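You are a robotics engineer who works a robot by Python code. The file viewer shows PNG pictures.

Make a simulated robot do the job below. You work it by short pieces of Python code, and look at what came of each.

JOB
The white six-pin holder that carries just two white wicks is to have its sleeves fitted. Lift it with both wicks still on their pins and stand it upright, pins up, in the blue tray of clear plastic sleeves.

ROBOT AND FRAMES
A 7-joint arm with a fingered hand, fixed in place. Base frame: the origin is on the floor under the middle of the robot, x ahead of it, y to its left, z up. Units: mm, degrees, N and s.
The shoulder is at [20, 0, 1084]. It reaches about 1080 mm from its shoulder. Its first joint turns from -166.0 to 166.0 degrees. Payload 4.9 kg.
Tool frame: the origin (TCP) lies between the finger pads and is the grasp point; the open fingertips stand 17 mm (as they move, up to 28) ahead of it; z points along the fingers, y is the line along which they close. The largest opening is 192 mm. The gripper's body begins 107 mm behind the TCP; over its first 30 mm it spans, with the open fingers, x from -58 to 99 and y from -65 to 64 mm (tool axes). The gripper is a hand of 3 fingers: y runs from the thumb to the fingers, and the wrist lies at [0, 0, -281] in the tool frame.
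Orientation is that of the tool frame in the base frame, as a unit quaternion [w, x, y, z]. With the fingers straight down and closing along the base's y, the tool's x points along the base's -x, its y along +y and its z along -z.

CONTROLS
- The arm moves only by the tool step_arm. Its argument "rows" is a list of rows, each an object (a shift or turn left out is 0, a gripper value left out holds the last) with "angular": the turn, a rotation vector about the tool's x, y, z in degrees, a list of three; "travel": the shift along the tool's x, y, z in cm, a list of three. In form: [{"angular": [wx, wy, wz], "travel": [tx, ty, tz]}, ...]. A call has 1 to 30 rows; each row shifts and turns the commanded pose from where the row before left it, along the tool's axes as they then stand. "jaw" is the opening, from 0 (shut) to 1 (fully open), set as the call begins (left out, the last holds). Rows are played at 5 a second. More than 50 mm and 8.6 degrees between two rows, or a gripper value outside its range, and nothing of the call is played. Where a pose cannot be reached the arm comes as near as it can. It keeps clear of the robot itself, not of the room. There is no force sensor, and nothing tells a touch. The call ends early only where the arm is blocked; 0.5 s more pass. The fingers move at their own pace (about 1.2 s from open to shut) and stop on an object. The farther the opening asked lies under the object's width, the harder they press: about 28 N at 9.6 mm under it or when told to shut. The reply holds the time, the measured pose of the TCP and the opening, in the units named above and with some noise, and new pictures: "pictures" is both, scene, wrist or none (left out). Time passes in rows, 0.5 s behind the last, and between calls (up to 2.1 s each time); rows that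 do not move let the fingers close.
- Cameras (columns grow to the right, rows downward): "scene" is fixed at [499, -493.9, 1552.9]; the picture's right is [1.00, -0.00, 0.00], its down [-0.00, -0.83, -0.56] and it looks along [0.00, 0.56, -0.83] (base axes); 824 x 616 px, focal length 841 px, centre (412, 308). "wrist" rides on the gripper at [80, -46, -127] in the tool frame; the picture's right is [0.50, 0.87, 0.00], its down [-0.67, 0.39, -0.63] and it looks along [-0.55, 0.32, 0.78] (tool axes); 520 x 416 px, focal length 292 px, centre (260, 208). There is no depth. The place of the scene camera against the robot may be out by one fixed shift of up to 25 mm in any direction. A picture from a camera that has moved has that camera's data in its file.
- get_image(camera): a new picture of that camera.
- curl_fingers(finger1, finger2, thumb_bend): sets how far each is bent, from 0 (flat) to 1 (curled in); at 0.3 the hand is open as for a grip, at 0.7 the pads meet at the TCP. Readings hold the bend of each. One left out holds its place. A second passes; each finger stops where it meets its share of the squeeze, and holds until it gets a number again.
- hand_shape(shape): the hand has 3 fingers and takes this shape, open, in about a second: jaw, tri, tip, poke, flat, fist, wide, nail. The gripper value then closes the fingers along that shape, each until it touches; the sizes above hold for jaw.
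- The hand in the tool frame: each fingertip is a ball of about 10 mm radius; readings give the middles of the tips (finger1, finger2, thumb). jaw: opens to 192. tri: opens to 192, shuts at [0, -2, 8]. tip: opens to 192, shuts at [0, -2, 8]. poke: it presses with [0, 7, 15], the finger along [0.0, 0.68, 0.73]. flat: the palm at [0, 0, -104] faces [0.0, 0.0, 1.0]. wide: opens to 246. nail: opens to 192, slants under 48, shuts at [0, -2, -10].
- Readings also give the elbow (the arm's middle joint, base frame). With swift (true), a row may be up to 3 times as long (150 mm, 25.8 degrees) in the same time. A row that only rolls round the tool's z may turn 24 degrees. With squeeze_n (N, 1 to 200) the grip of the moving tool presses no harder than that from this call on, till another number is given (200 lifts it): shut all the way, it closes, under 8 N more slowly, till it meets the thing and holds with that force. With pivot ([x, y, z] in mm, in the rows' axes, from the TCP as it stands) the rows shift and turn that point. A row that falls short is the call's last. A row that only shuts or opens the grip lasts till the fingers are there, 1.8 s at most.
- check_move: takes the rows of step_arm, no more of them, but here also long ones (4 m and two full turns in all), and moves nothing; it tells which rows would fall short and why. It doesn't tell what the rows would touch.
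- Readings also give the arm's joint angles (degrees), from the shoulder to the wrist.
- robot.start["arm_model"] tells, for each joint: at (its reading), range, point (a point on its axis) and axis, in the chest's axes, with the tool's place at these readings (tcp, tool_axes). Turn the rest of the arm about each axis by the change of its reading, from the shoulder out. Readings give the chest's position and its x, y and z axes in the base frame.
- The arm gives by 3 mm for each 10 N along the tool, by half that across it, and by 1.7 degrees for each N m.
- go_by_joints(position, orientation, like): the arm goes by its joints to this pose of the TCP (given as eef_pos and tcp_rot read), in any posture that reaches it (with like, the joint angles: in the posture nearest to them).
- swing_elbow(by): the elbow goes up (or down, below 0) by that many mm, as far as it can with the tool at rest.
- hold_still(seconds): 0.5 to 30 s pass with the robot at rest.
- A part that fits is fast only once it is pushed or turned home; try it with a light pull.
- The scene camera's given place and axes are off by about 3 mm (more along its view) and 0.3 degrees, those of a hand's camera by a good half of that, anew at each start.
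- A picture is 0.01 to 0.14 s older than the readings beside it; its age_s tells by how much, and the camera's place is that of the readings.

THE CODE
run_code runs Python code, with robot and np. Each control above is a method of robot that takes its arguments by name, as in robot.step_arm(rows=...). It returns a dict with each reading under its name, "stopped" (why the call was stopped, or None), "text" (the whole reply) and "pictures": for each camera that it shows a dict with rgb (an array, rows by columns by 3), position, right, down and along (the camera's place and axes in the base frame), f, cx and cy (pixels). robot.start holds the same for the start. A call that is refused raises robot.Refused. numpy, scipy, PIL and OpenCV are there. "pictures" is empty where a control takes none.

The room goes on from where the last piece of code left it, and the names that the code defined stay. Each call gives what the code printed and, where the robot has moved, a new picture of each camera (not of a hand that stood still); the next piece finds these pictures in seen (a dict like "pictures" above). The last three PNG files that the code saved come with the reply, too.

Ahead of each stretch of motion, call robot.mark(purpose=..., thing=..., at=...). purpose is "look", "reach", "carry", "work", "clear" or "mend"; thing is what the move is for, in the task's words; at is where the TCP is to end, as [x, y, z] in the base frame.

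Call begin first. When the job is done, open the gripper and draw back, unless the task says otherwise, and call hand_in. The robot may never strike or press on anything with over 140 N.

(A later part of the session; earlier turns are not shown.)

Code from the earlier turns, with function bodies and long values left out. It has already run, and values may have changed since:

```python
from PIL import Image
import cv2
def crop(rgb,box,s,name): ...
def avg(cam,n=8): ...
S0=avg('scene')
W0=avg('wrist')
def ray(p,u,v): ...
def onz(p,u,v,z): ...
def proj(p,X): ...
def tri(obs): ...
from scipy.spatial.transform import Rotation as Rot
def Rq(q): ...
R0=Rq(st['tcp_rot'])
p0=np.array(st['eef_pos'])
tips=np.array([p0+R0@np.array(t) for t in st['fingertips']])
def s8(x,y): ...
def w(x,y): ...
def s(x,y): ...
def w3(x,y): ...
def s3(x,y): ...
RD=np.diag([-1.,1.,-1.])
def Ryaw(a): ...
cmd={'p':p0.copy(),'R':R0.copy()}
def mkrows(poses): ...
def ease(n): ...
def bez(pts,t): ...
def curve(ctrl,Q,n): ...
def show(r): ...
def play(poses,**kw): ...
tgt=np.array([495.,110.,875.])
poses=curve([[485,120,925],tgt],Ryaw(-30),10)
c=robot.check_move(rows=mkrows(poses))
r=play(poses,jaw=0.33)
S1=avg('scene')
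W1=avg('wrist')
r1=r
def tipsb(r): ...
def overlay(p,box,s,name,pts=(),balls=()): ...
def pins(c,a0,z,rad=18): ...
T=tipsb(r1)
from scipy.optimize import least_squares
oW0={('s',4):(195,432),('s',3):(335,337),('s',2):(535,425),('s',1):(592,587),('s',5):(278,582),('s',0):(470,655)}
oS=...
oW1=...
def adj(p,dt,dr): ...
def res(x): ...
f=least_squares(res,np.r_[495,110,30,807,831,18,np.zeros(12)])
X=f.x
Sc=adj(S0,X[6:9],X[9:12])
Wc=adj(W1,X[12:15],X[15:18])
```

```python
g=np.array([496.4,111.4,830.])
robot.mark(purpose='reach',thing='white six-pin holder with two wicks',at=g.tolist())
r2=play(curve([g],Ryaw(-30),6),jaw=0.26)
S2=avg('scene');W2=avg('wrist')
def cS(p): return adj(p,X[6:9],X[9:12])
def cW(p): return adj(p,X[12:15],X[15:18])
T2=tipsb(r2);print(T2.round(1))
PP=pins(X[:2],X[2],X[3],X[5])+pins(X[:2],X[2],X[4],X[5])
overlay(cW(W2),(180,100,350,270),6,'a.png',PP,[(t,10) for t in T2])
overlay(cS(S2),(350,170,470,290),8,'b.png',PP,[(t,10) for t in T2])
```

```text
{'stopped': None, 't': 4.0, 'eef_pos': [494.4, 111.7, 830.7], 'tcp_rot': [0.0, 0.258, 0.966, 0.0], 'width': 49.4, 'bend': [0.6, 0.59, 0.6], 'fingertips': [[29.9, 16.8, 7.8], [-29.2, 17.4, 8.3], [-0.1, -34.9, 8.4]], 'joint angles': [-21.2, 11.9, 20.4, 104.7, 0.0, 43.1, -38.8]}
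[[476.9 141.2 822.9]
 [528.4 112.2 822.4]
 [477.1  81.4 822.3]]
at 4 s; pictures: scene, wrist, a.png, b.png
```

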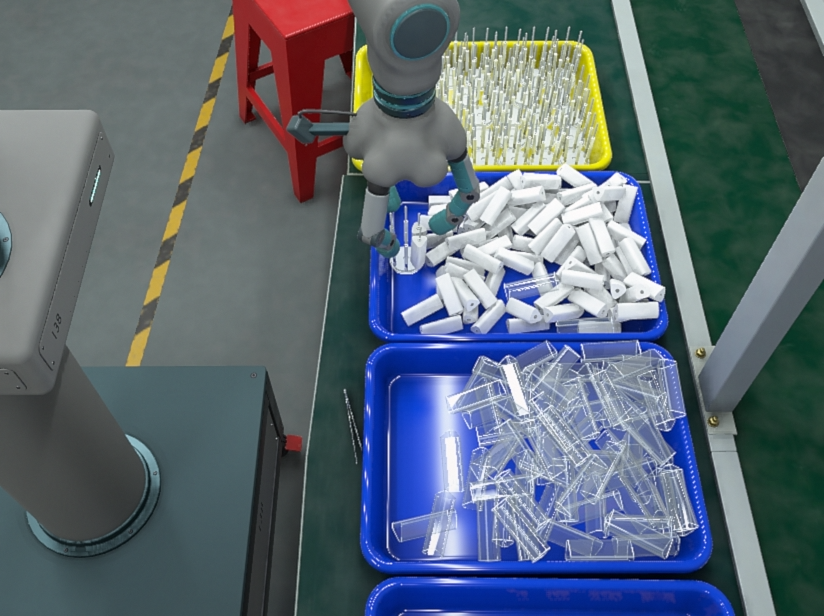

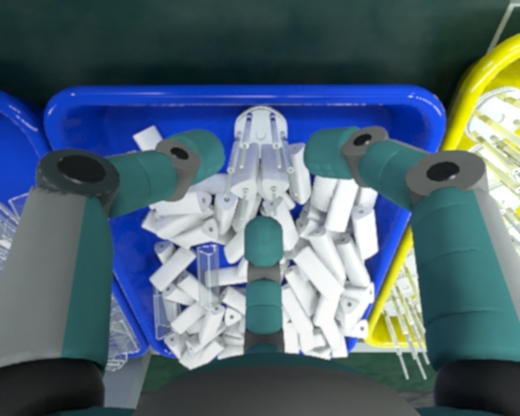

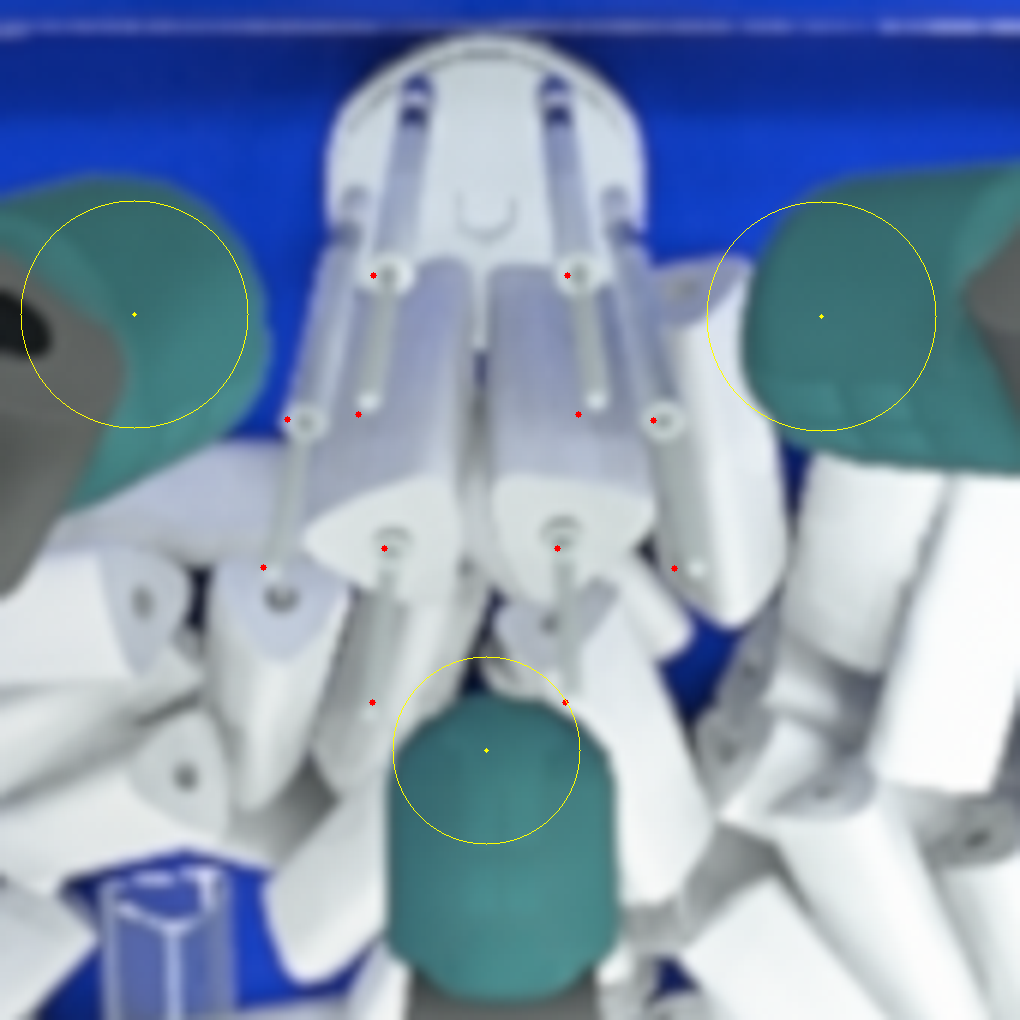

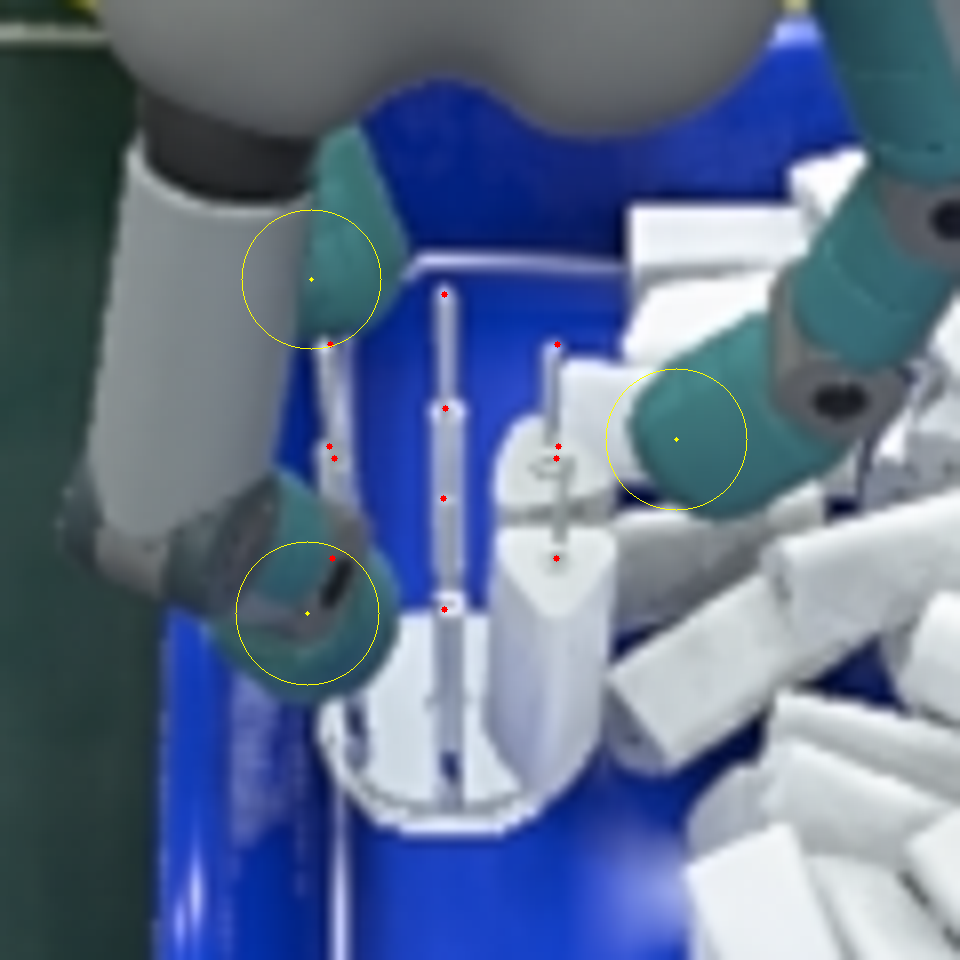

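```python
rr=robot.get_image(camera='wrist');print(rr.keys(),rr['text'])
print(W2['position'])
Wq=cW(W2)
def w2(x,y): return (Wq,180+x/6,100+y/6)
sh=[(388,273),(580,273),(305,422),(664,421),(393,547),(563,540)]
tp=[(369,401),(596,400),(270,567),(697,568)]
print('shoulders',np.array([onz(*w2(*q),809) for q in sh]).round(1),np.mean([onz(*w2(*q),809) for q in sh],0))
print('tips',np.array([onz(*w2(*q),833.5) for q in tp]).round(1))
tt=np.array([onz(*w2(*q),823) for q in [(155,335),(857,335),(503,792)]]);print(tt.round(1),tt.mean(0))
print('tool axis from camera place',W2['position']-Ryaw(-30)@np.array([80,-46,-127]))
```

```text
dict_keys(['stopped', 'text', 'taken', 'pictures']) taken
[403.  111.2 959.2]
shoulders [[479.9 102.9 809. ]
 [479.9 120.9 809. ]
 [496.3  94.1 809. ]
 [496.1 129.9 809. ]
 [511.6 102.4 809. ]
 [510.7 120.3 809. ]] [495.73637028 111.73696674 809.        ]
tips [[479.  102.4 833.5]
 [478.9 121.2 833.5]
 [496.2  92.9 833.5]
 [496.2 130.9 833.5]]
[[478.8  83.2 823. ]
 [478.6 144.5 823. ]
 [533.8 114.1 823. ]] [497.06350784 113.89547459 823.        ]
tool axis from camera place [495.2820323  111.03716857 832.2       ]
at 4 s; pictures: none, as the robot has not moved
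```

```python
g=np.array([496.0,109.7,829.5])
robot.mark(purpose='reach',thing='white six-pin holder with two wicks',at=g.tolist())
r3=play([(g,Ryaw(-30))]*6,jaw=0.0,squeeze_n=5)
S3=avg('scene');W3=avg('wrist')
T3=tipsb(r3);print(T3.round(1))
overlay(cW(W3),(180,100,350,270),6,'a.png',PP)
overlay(cS(S3),(350,170,470,290),8,'b.png',PP)
```

```text
{'stopped': None, 't': 5.7, 'eef_pos': [495.1, 110.7, 831.8], 'tcp_rot': [0.0, 0.258, 0.966, 0.0], 'width': 7.2, 'bend': [0.68, 0.66, 0.69], 'fingertips': [[12.2, 6.5, 8.6], [-17.4, 10.4, 7.6], [-0.4, -13.0, 8.2]], 'joint angles': [-21.1, 11.7, 20.4, 104.9, 0.0, 43.0, -38.9]}
[[487.8 122.4 823.2]
 [515.4 111.  824.2]
 [489.   99.2 823.6]]
at 6 s; pictures: scene, wrist, a.png, b.png
```

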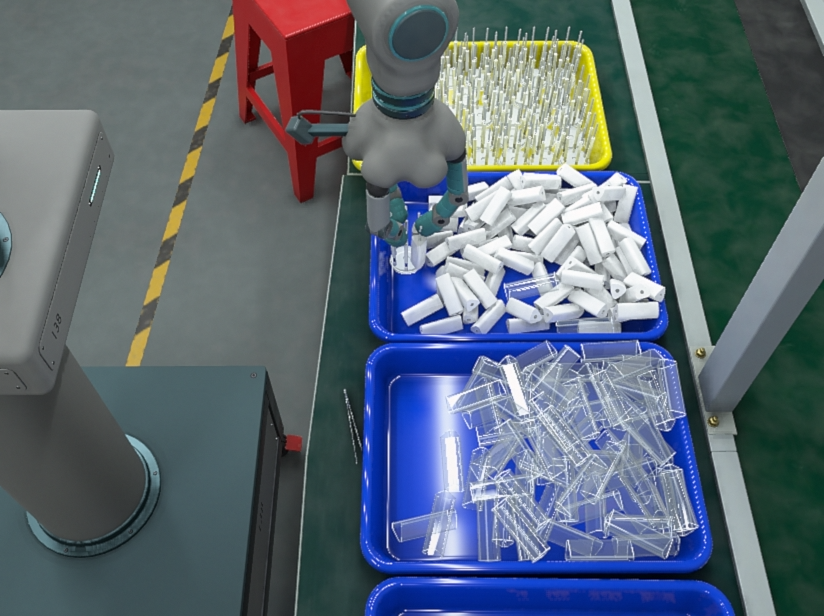

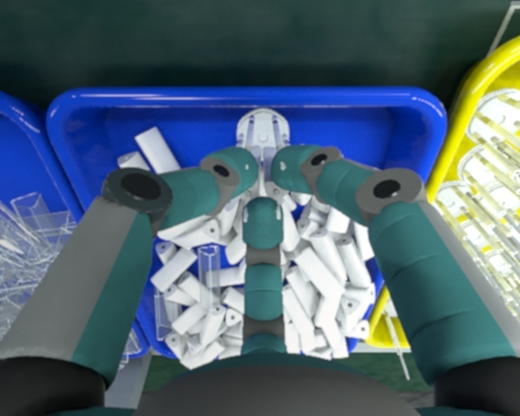

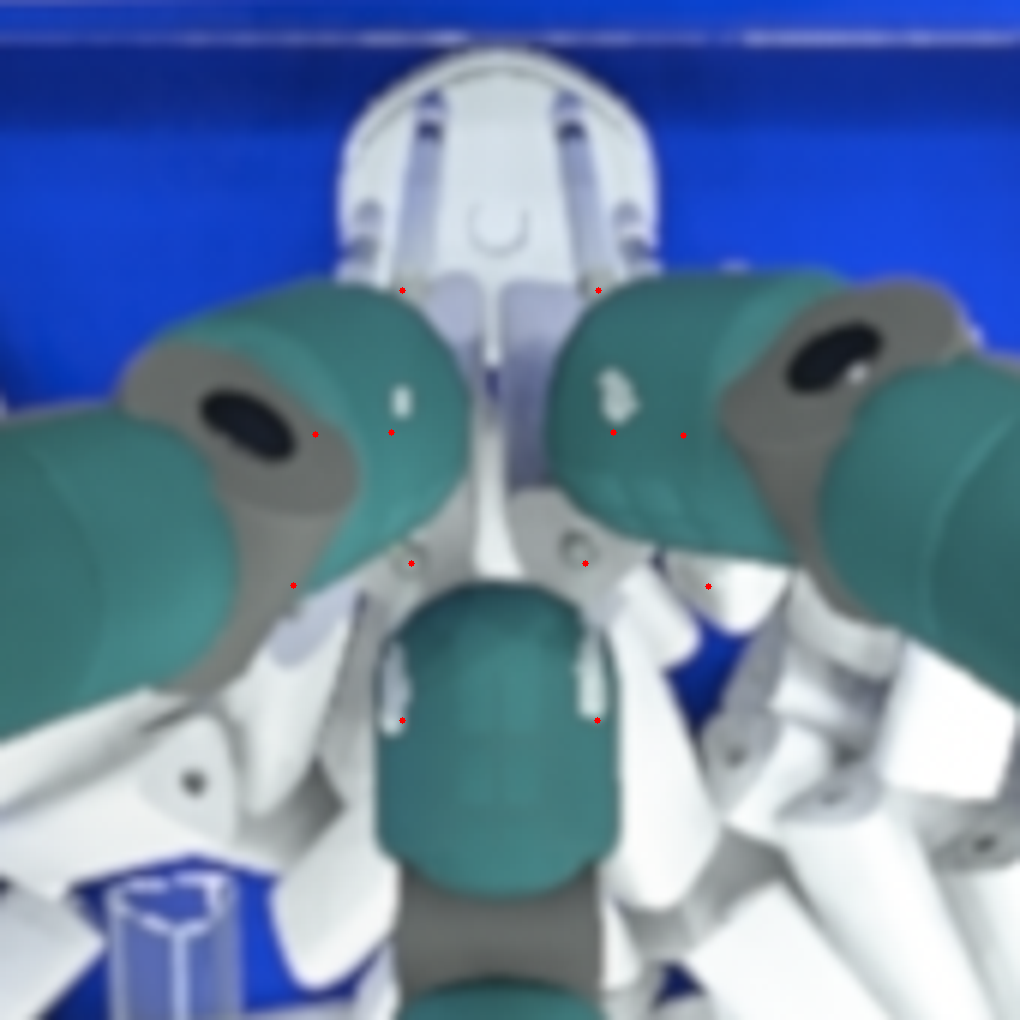

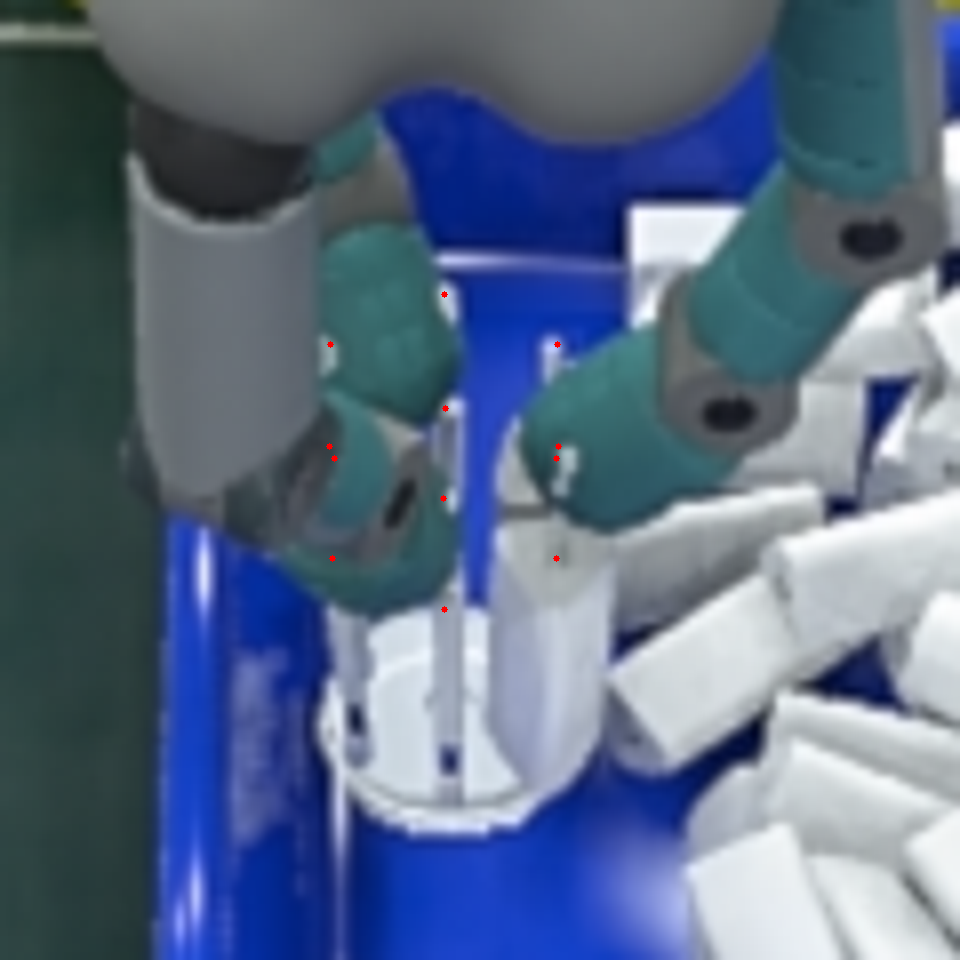

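```python
for i in range(2):
    r4=robot.hold_still(seconds=0.5);show(r4)
print(r3['text'])
S4=avg('scene');W4=avg('wrist')
a=np.hstack([np.array(Image.fromarray(p['rgb']).crop((380,200,450,285)).resize((560,680),Image.BICUBIC)) for p in (S2,S3,S4)]);Image.fromarray(a).save('a.png')
a=np.hstack([np.array(Image.fromarray(p['rgb']).crop((215,100,315,260)).resize((550,880),Image.BICUBIC)) for p in (W2,W3,W4)]);Image.fromarray(a).save('b.png')
```

```text
{'stopped': None, 't': 6.2, 'eef_pos': [495.3, 110.8, 831.7], 'tcp_rot': [0.0, 0.258, 0.966, 0.0], 'width': 1.2, 'bend': [0.7, 0.67, 0.7], 'fingertips': [[8.3, 5.1, 8.3], [-15.3, 8.1, 8.0], [0.0, -8.5, 7.2]], 'joint angles': [-21.1, 11.7, 20.4, 104.9, 0.0, 42.9, -38.9]}
{'stopped': None, 't': 6.7, 'eef_pos': [495.2, 110.8, 831.6], 'tcp_rot': [0.0, 0.258, 0.966, 0.0], 'width': 0.3, 'bend': [0.7, 0.69, 0.7], 'fingertips': [[7.8, 5.2, 9.8], [-11.9, 7.5, 6.7], [0.0, -8.5, 7.2]], 'joint angles': [-21.1, 11.7, 20.4, 104.9, 0.0, 42.9, -38.9]}
t: 5.7
eef_pos: [495.1, 110.7, 831.8]
tcp_rot: [0.0, 0.258, 0.966, 0.0]
width: 7.2
shape: jaw
bend: [0.68, 0.66, 0.69]
fingertips: [[12.2, 6.5, 8.6], [-17.4, 10.4, 7.6], [-0.4, -13.0, 8.2]]
joint angles: [-21.1, 11.7, 20.4, 104.9, 0.0, 43.0, -38.9]
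elbow: [175.6, 61.1, 1392.6]
joints allow a turn about the tool's z of: [210.0, -130.0]
chest position: [0.5, -0.1, 1084.0]
chest axes: [[1.0, 0.0, -0.0001], [0.0, 1.0, -0.0001], [0.0001, 0.0001, 1.0]]
at 7 s; pictures: scene, wrist, a.png, b.png
```

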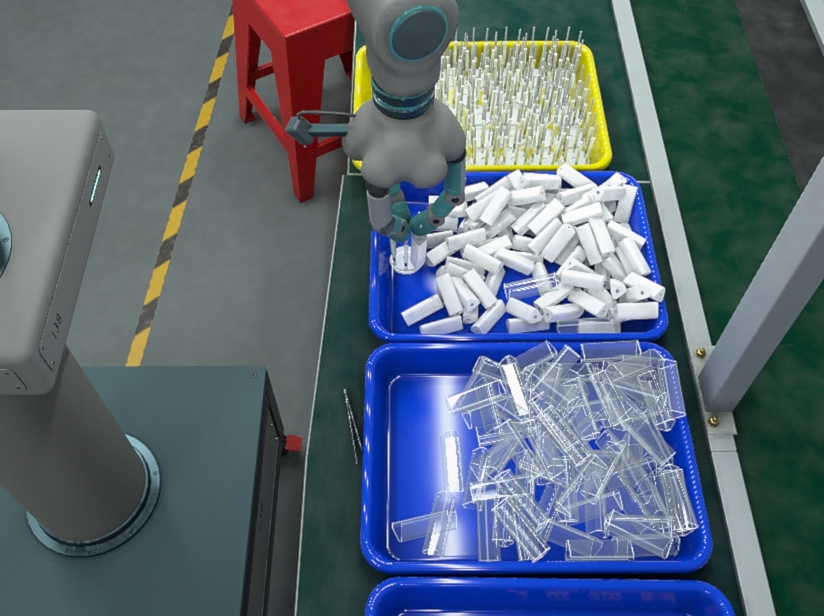

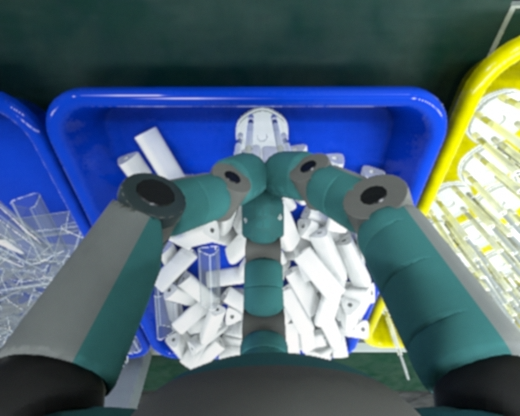

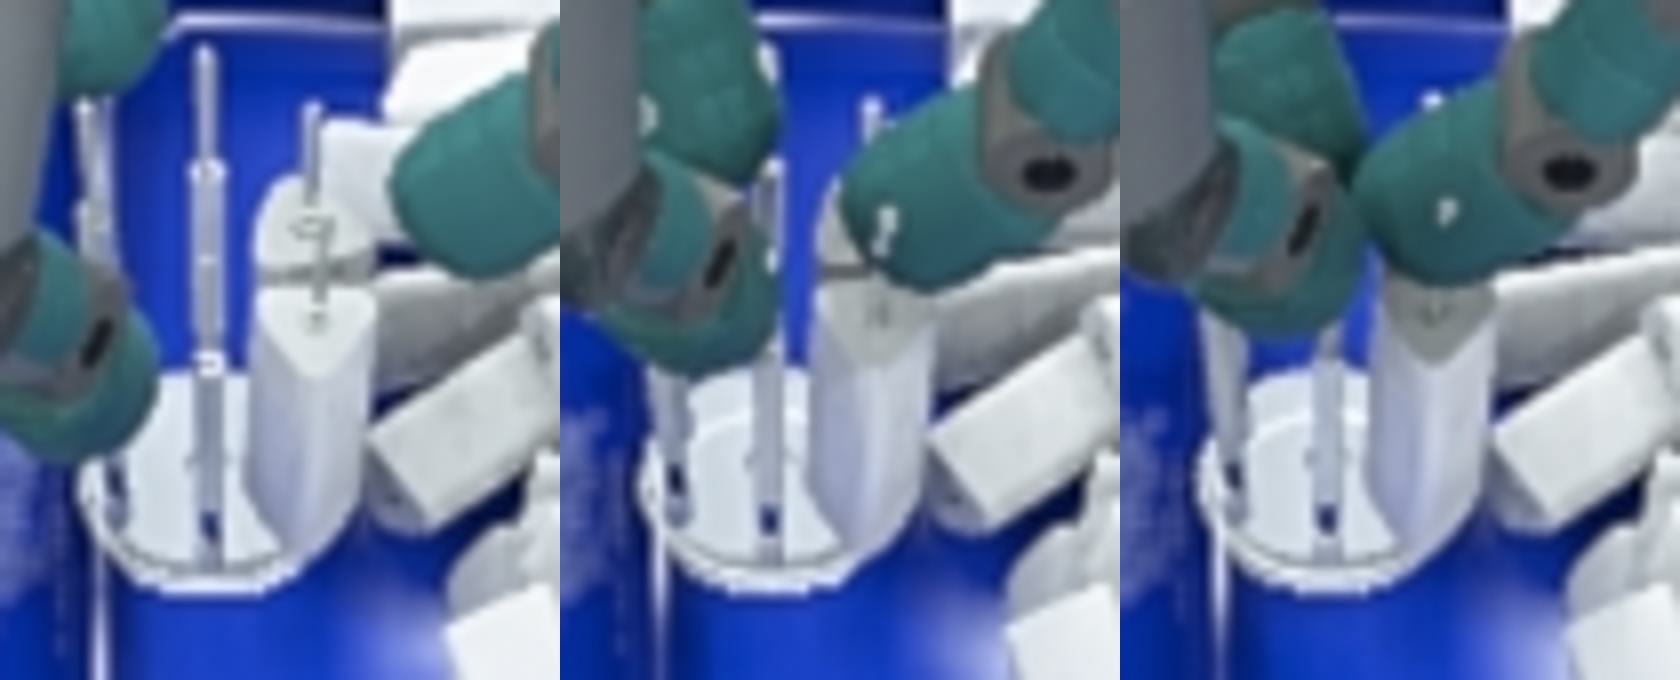

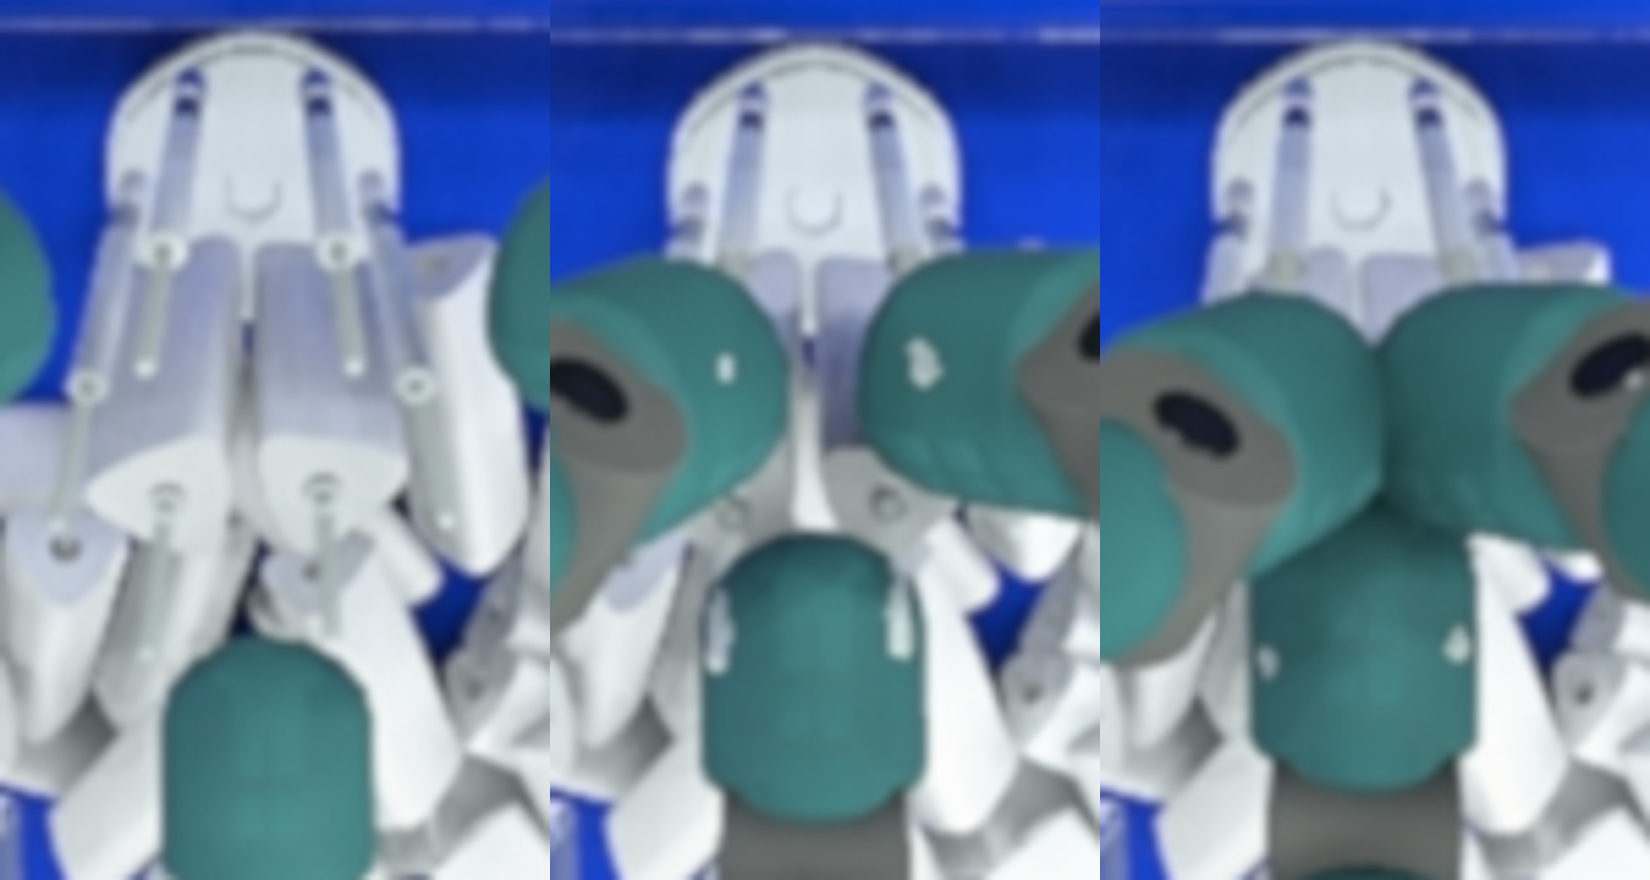

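```python
g1=g+[0,0,9]
robot.mark(purpose='carry',thing='white six-pin holder with two wicks',at=g1.tolist())
r5=play(curve([g1],Ryaw(-30),4))
S5=avg('scene');W5=avg('wrist')
def strip(ps,box,s,name):
    w_,h_=box[2]-box[0],box[3]-box[1]
    Image.fromarray(np.hstack([np.array(Image.fromarray(p['rgb']).crop(box).resize((w_*s,h_*s),Image.BICUBIC)) for p in ps])).save(name)
strip((S4,S5),(375,195,450,285),9,'a.png');strip((W4,W5),(215,95,315,260),6,'b.png')
```

```text
{'stopped': None, 't': 7.7, 'eef_pos': [494.7, 108.7, 840.2], 'tcp_rot': [0.0, 0.258, 0.966, 0.0], 'width': 0.0, 'bend': [0.7, 0.7, 0.7], 'fingertips': [[7.3, 4.7, 8.1], [-10.9, 6.4, 6.0], [0.0, -8.5, 7.2]], 'joint angles': [-21.0, 10.9, 20.0, 105.1, 0.0, 44.0, -39.0]}
at 8 s; pictures: scene, wrist, a.png, b.png
```

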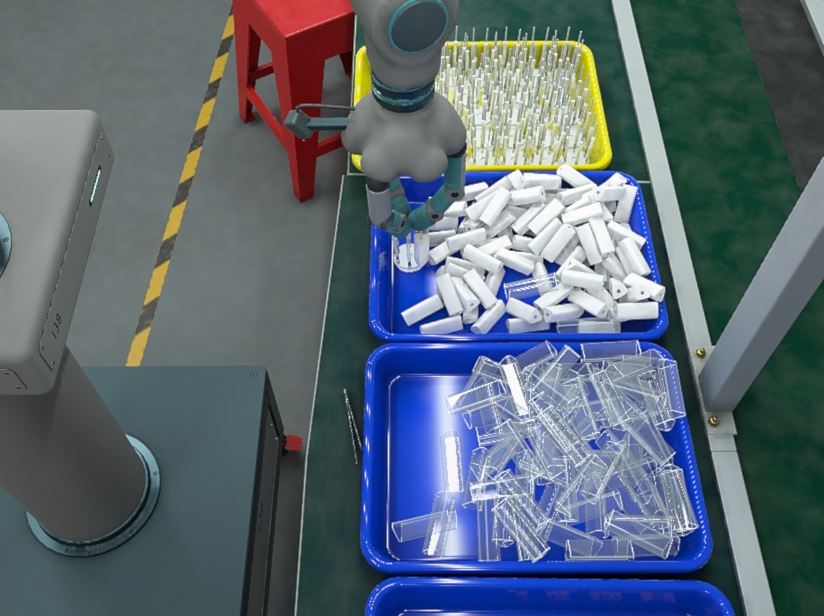

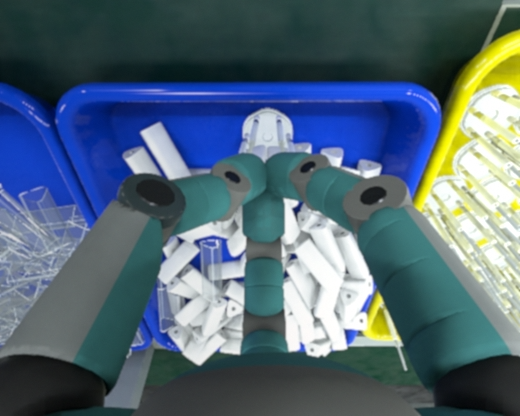

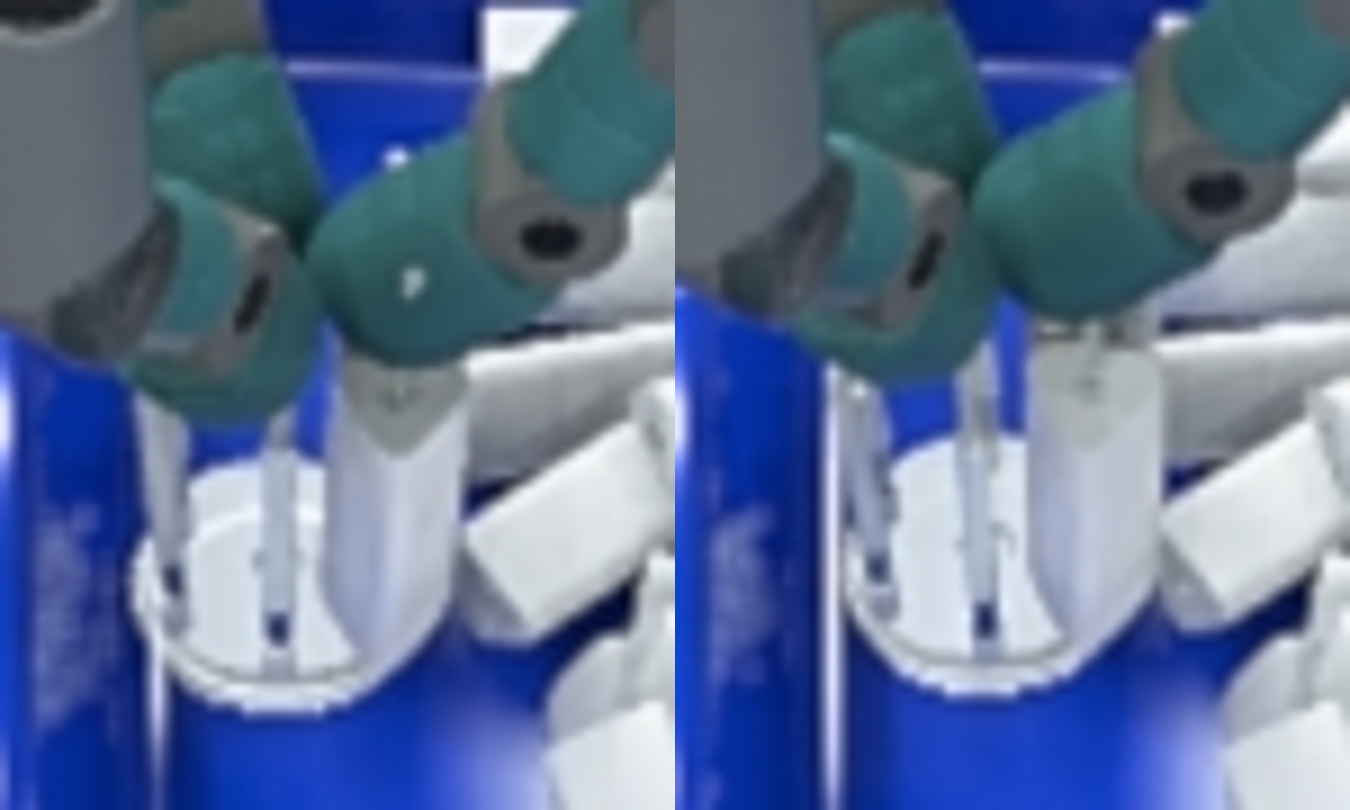

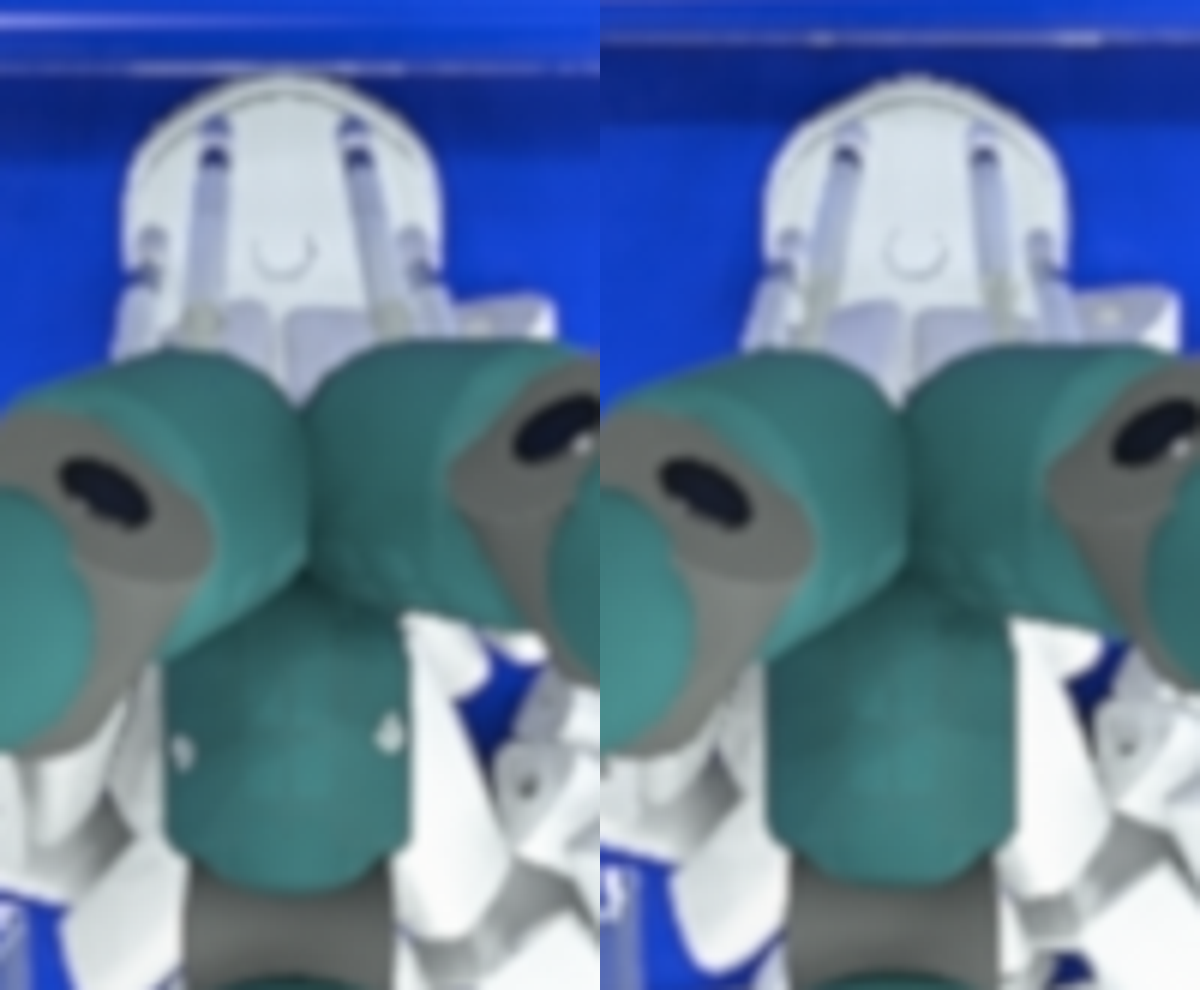

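```python
def T_(Wp,Sp,a,b): return tri([(cW(Wp),215+a[0]/6,95+a[1]/6),(cS(Sp),375+b[0]/9,195+b[1]/9)])
print('ring4',T_(W4,S4,(284,250),(278,560)))
print('ring5',T_(W5,S5,(315,250),(308,545)))
print('nearleft shoulder5',T_(W5,S5,(217,297),(183,392)))
for nm,Wp,qs in (('4',W4,[(201,322),(392,320)]),('5',W5,[(217,297),(399,293)])):
    print(nm,[onz(cW(Wp),215+a/6,95+b/6,809).round(1) for a,b in qs])
for nm,Sp,qs in (('4',S4,[(282,425),(400,398)]),('5',S5,[(303,410),(417,385),(183,392)])):
    print(nm,[onz(cS(Sp),375+a/9,195+b/9,809).round(1) for a,b in qs])
S6=avg('scene',16);W6=avg('wrist',16)
strip((S0,S6),(380,215,445,280),12,'a.png');crop(W6['rgb'],(225,100,310,170),14,'b.png')
```

```text
ring4 (array([495.4, 110.6, 764. ]), [0.9, 0.9])
ring5 (array([499.7, 114.1, 763.1]), [0.4, 0.4])
nearleft shoulder5 (array([483.8, 103.6, 808.1]), [0.7, 0.7])
4 [array([480.4, 102.3, 809. ]), array([480.2, 120.1, 809. ])]
5 [array([482.6, 103.3, 809. ]), array([482.1, 121.3, 809. ])]
4 [array([496.8,  98.2, 809. ]), array([511.6, 102.5, 809. ])]
5 [array([499.4, 100.6, 809. ]), array([513.7, 104.5, 809. ]), array([484.4, 103.4, 809. ])]
at 8 s; pictures: a.png, b.png
```

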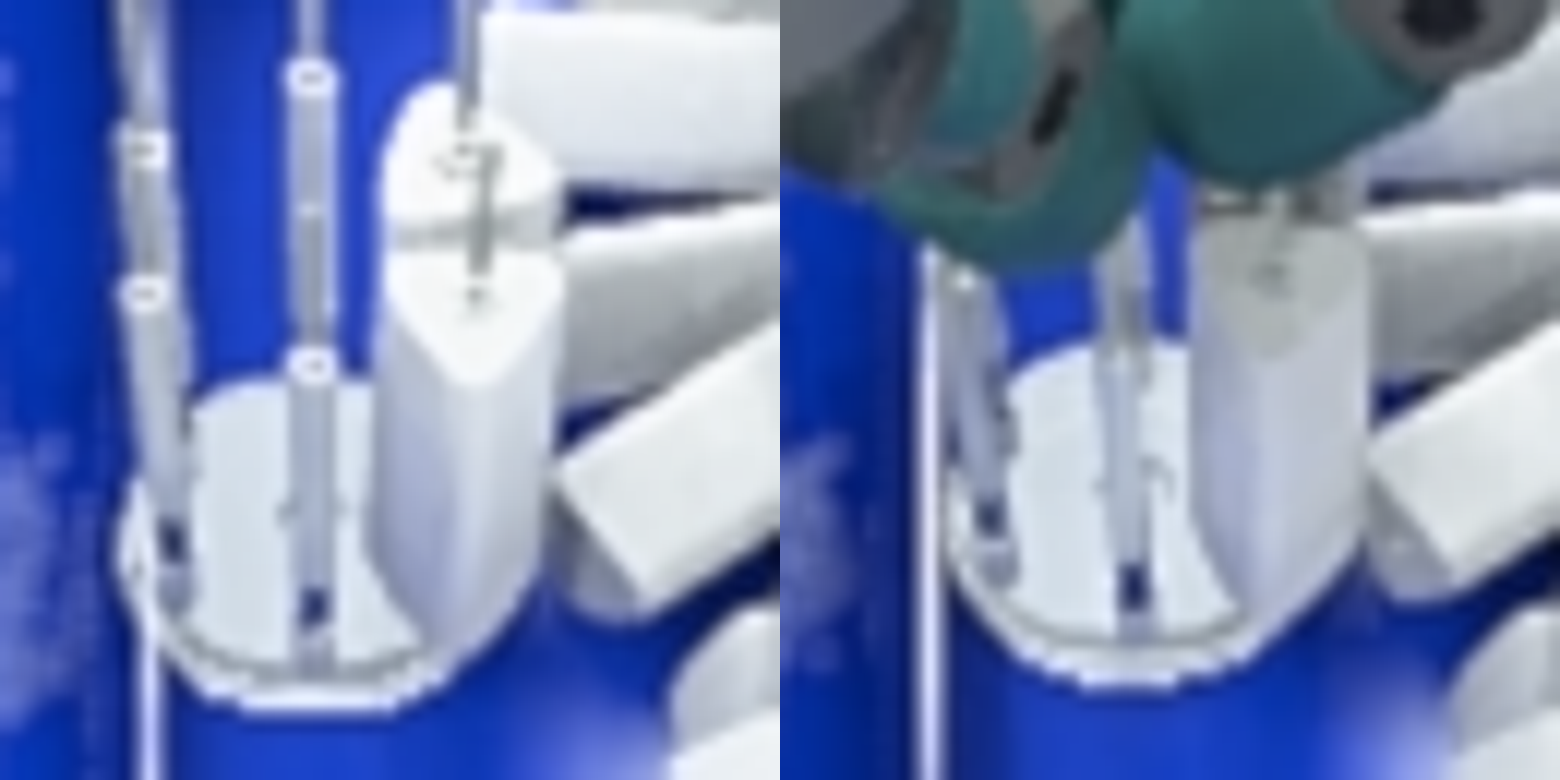

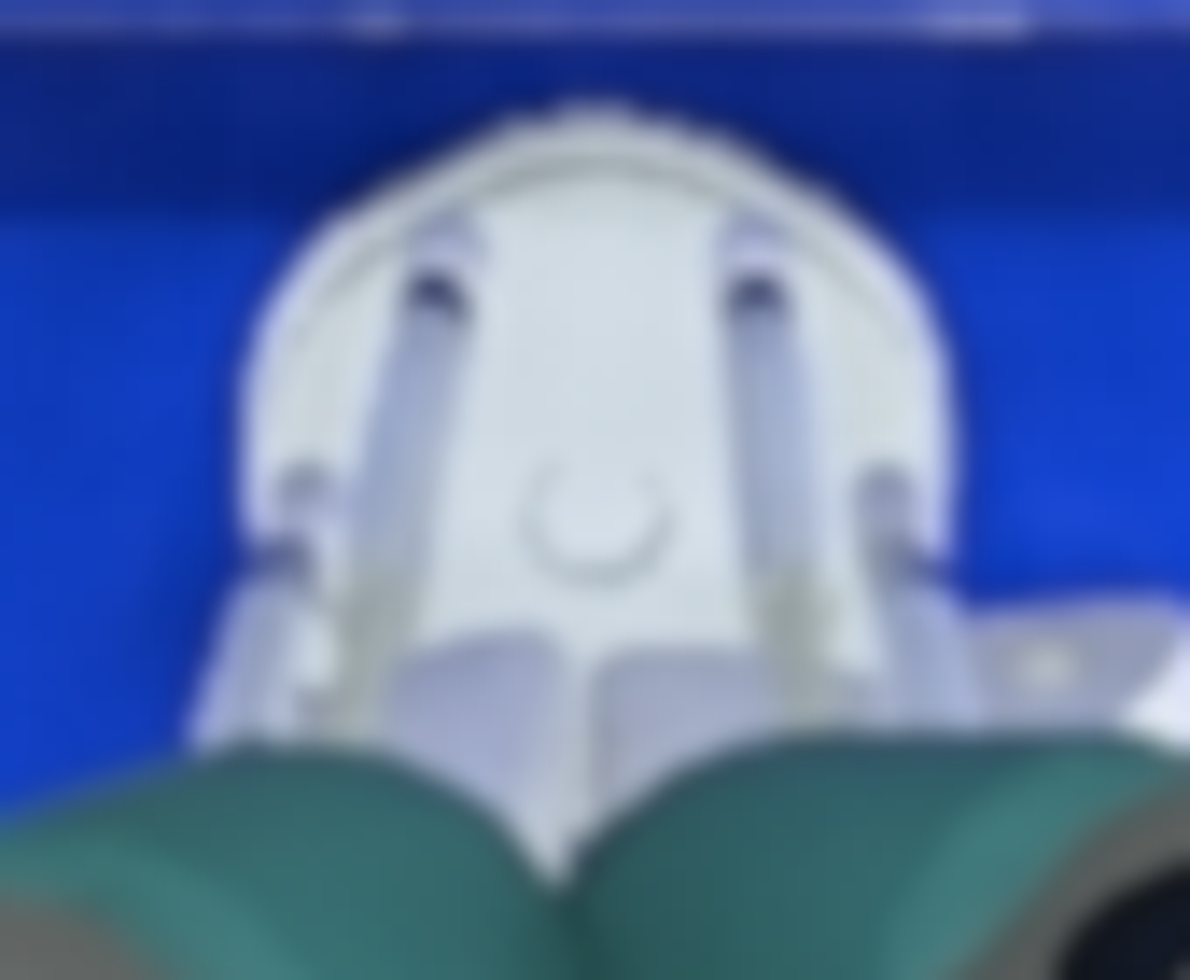

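```python
robot.mark(purpose='mend',thing='white six-pin holder with two wicks',at=g1.tolist())
r7=robot.curl_fingers(finger1=0.603,finger2=0.568,thumb_bend=0.603);show(r7)
S7=avg('scene');W7=avg('wrist')
crop(W7['rgb'],(190,95,340,245),7,'a.png');crop(S7['rgb'],(370,185,490,295),9,'b.png')
print(W7['position'])
```

```text
{'stopped': None, 't': 9.0, 'eef_pos': [494.7, 108.7, 839.9], 'tcp_rot': [0.0, 0.258, 0.966, 0.0], 'width': 4.8, 'bend': [0.7, 0.7, 0.68], 'fingertips': [[9.9, 3.7, 7.5], [-10.7, 6.5, 3.6], [0.6, -13.0, 5.5]], 'joint angles': [-21.0, 10.9, 20.0, 105.1, 0.0, 44.0, -39.0]}
[402.2 108.7 967.3]
at 9 s; pictures: scene, wrist, a.png, b.png
```

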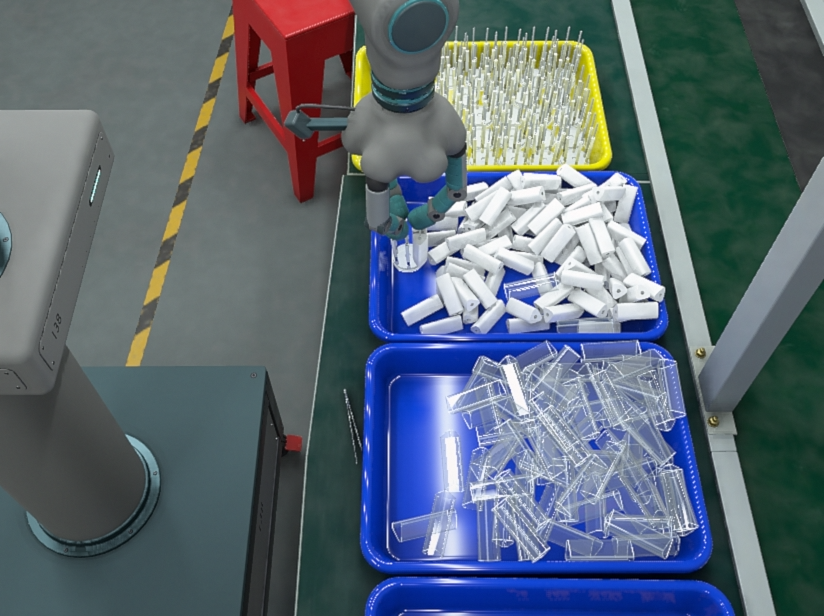

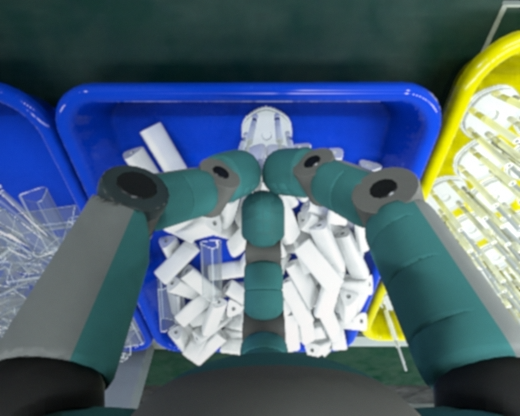

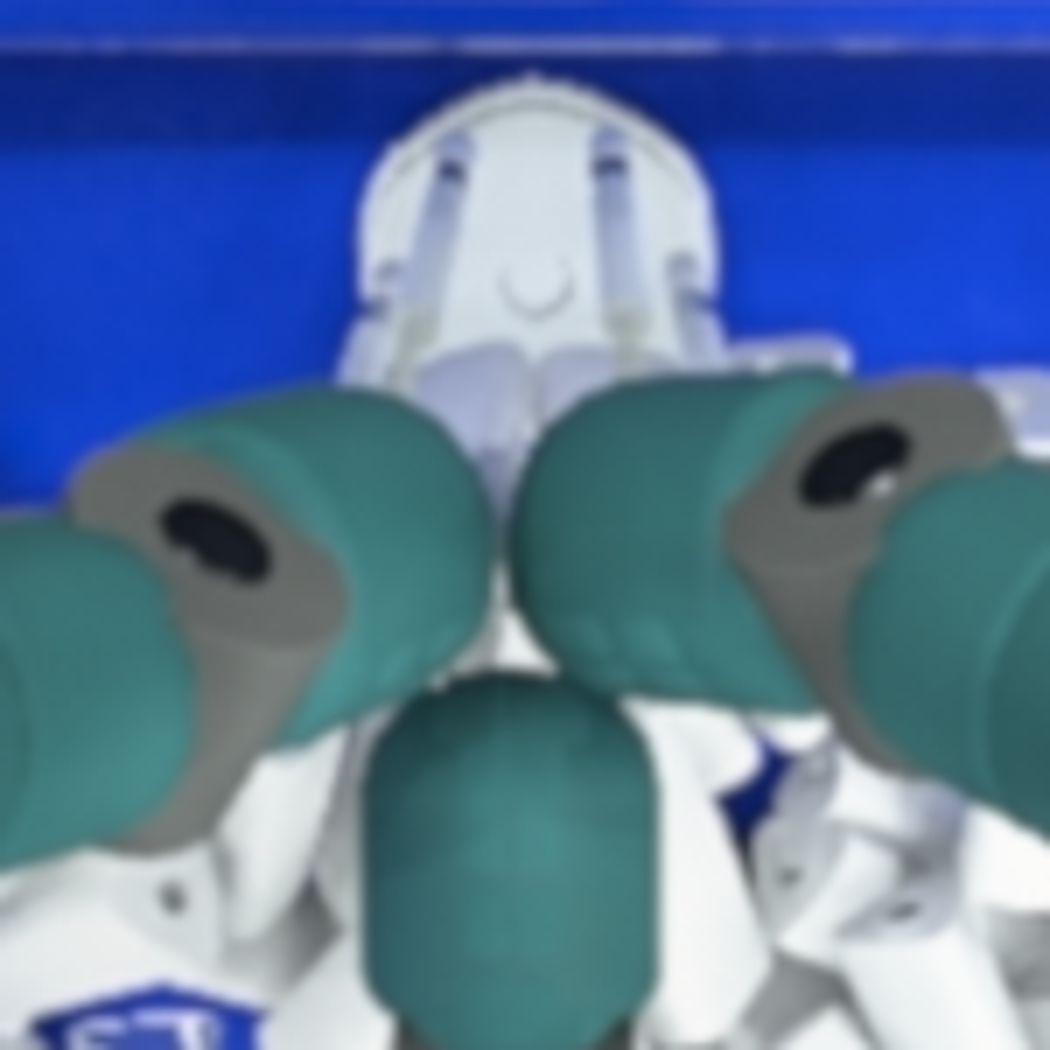

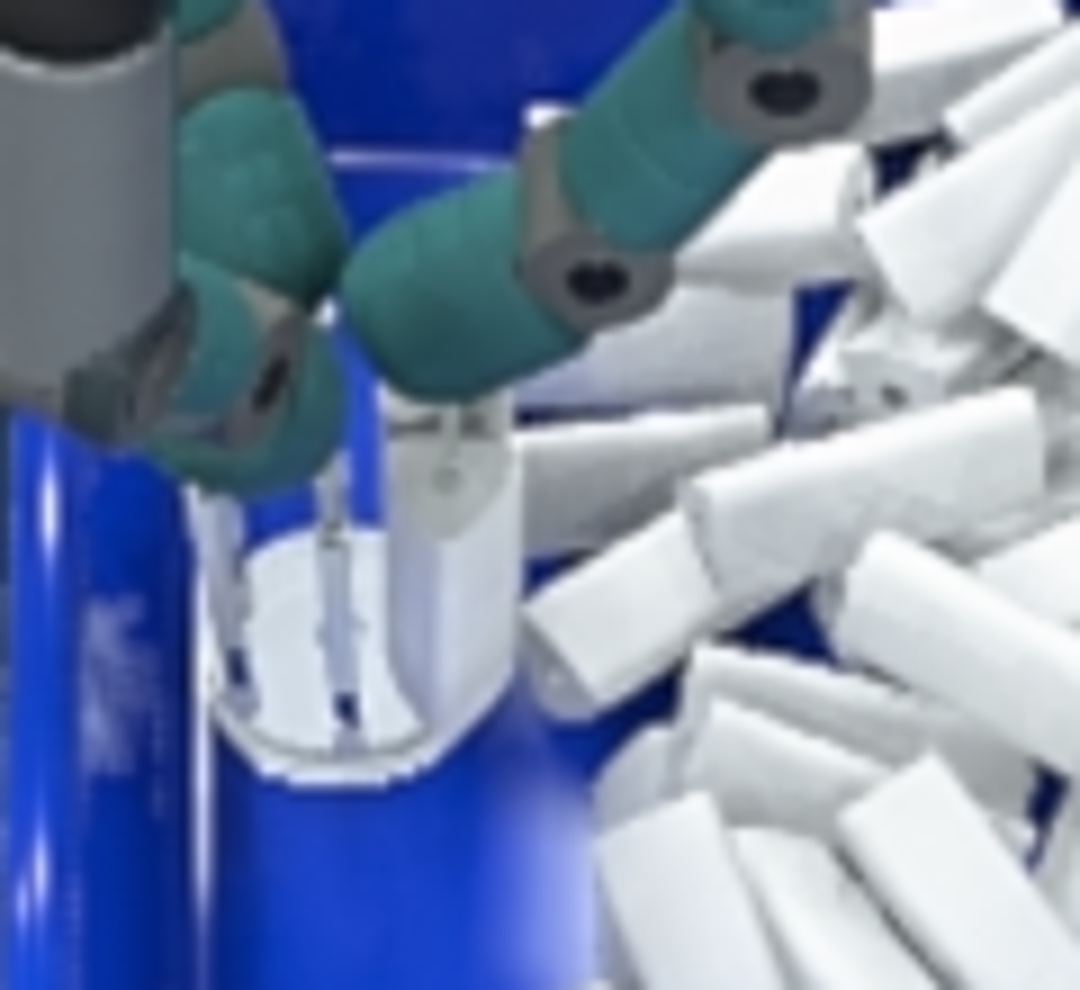

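```python
r8=robot.hold_still(seconds=1.0);show(r8)
S8=avg('scene');W8=avg('wrist')
strip((W7,W8),(200,95,330,245),6,'a.png');strip((S7,S8),(370,185,470,285),8,'b.png')
```

```text
{'stopped': None, 't': 10.0, 'eef_pos': [494.7, 108.7, 840.0], 'tcp_rot': [0.0, 0.258, 0.966, 0.0], 'width': 5.1, 'bend': [0.7, 0.7, 0.67], 'fingertips': [[9.8, 5.2, 5.9], [-10.7, 6.5, 3.6], [0.6, -13.0, 5.5]], 'joint angles': [-21.0, 10.9, 20.0, 105.0, 0.0, 44.0, -39.0]}
at 10 s; pictures: scene, wrist, a.png, b.png
```

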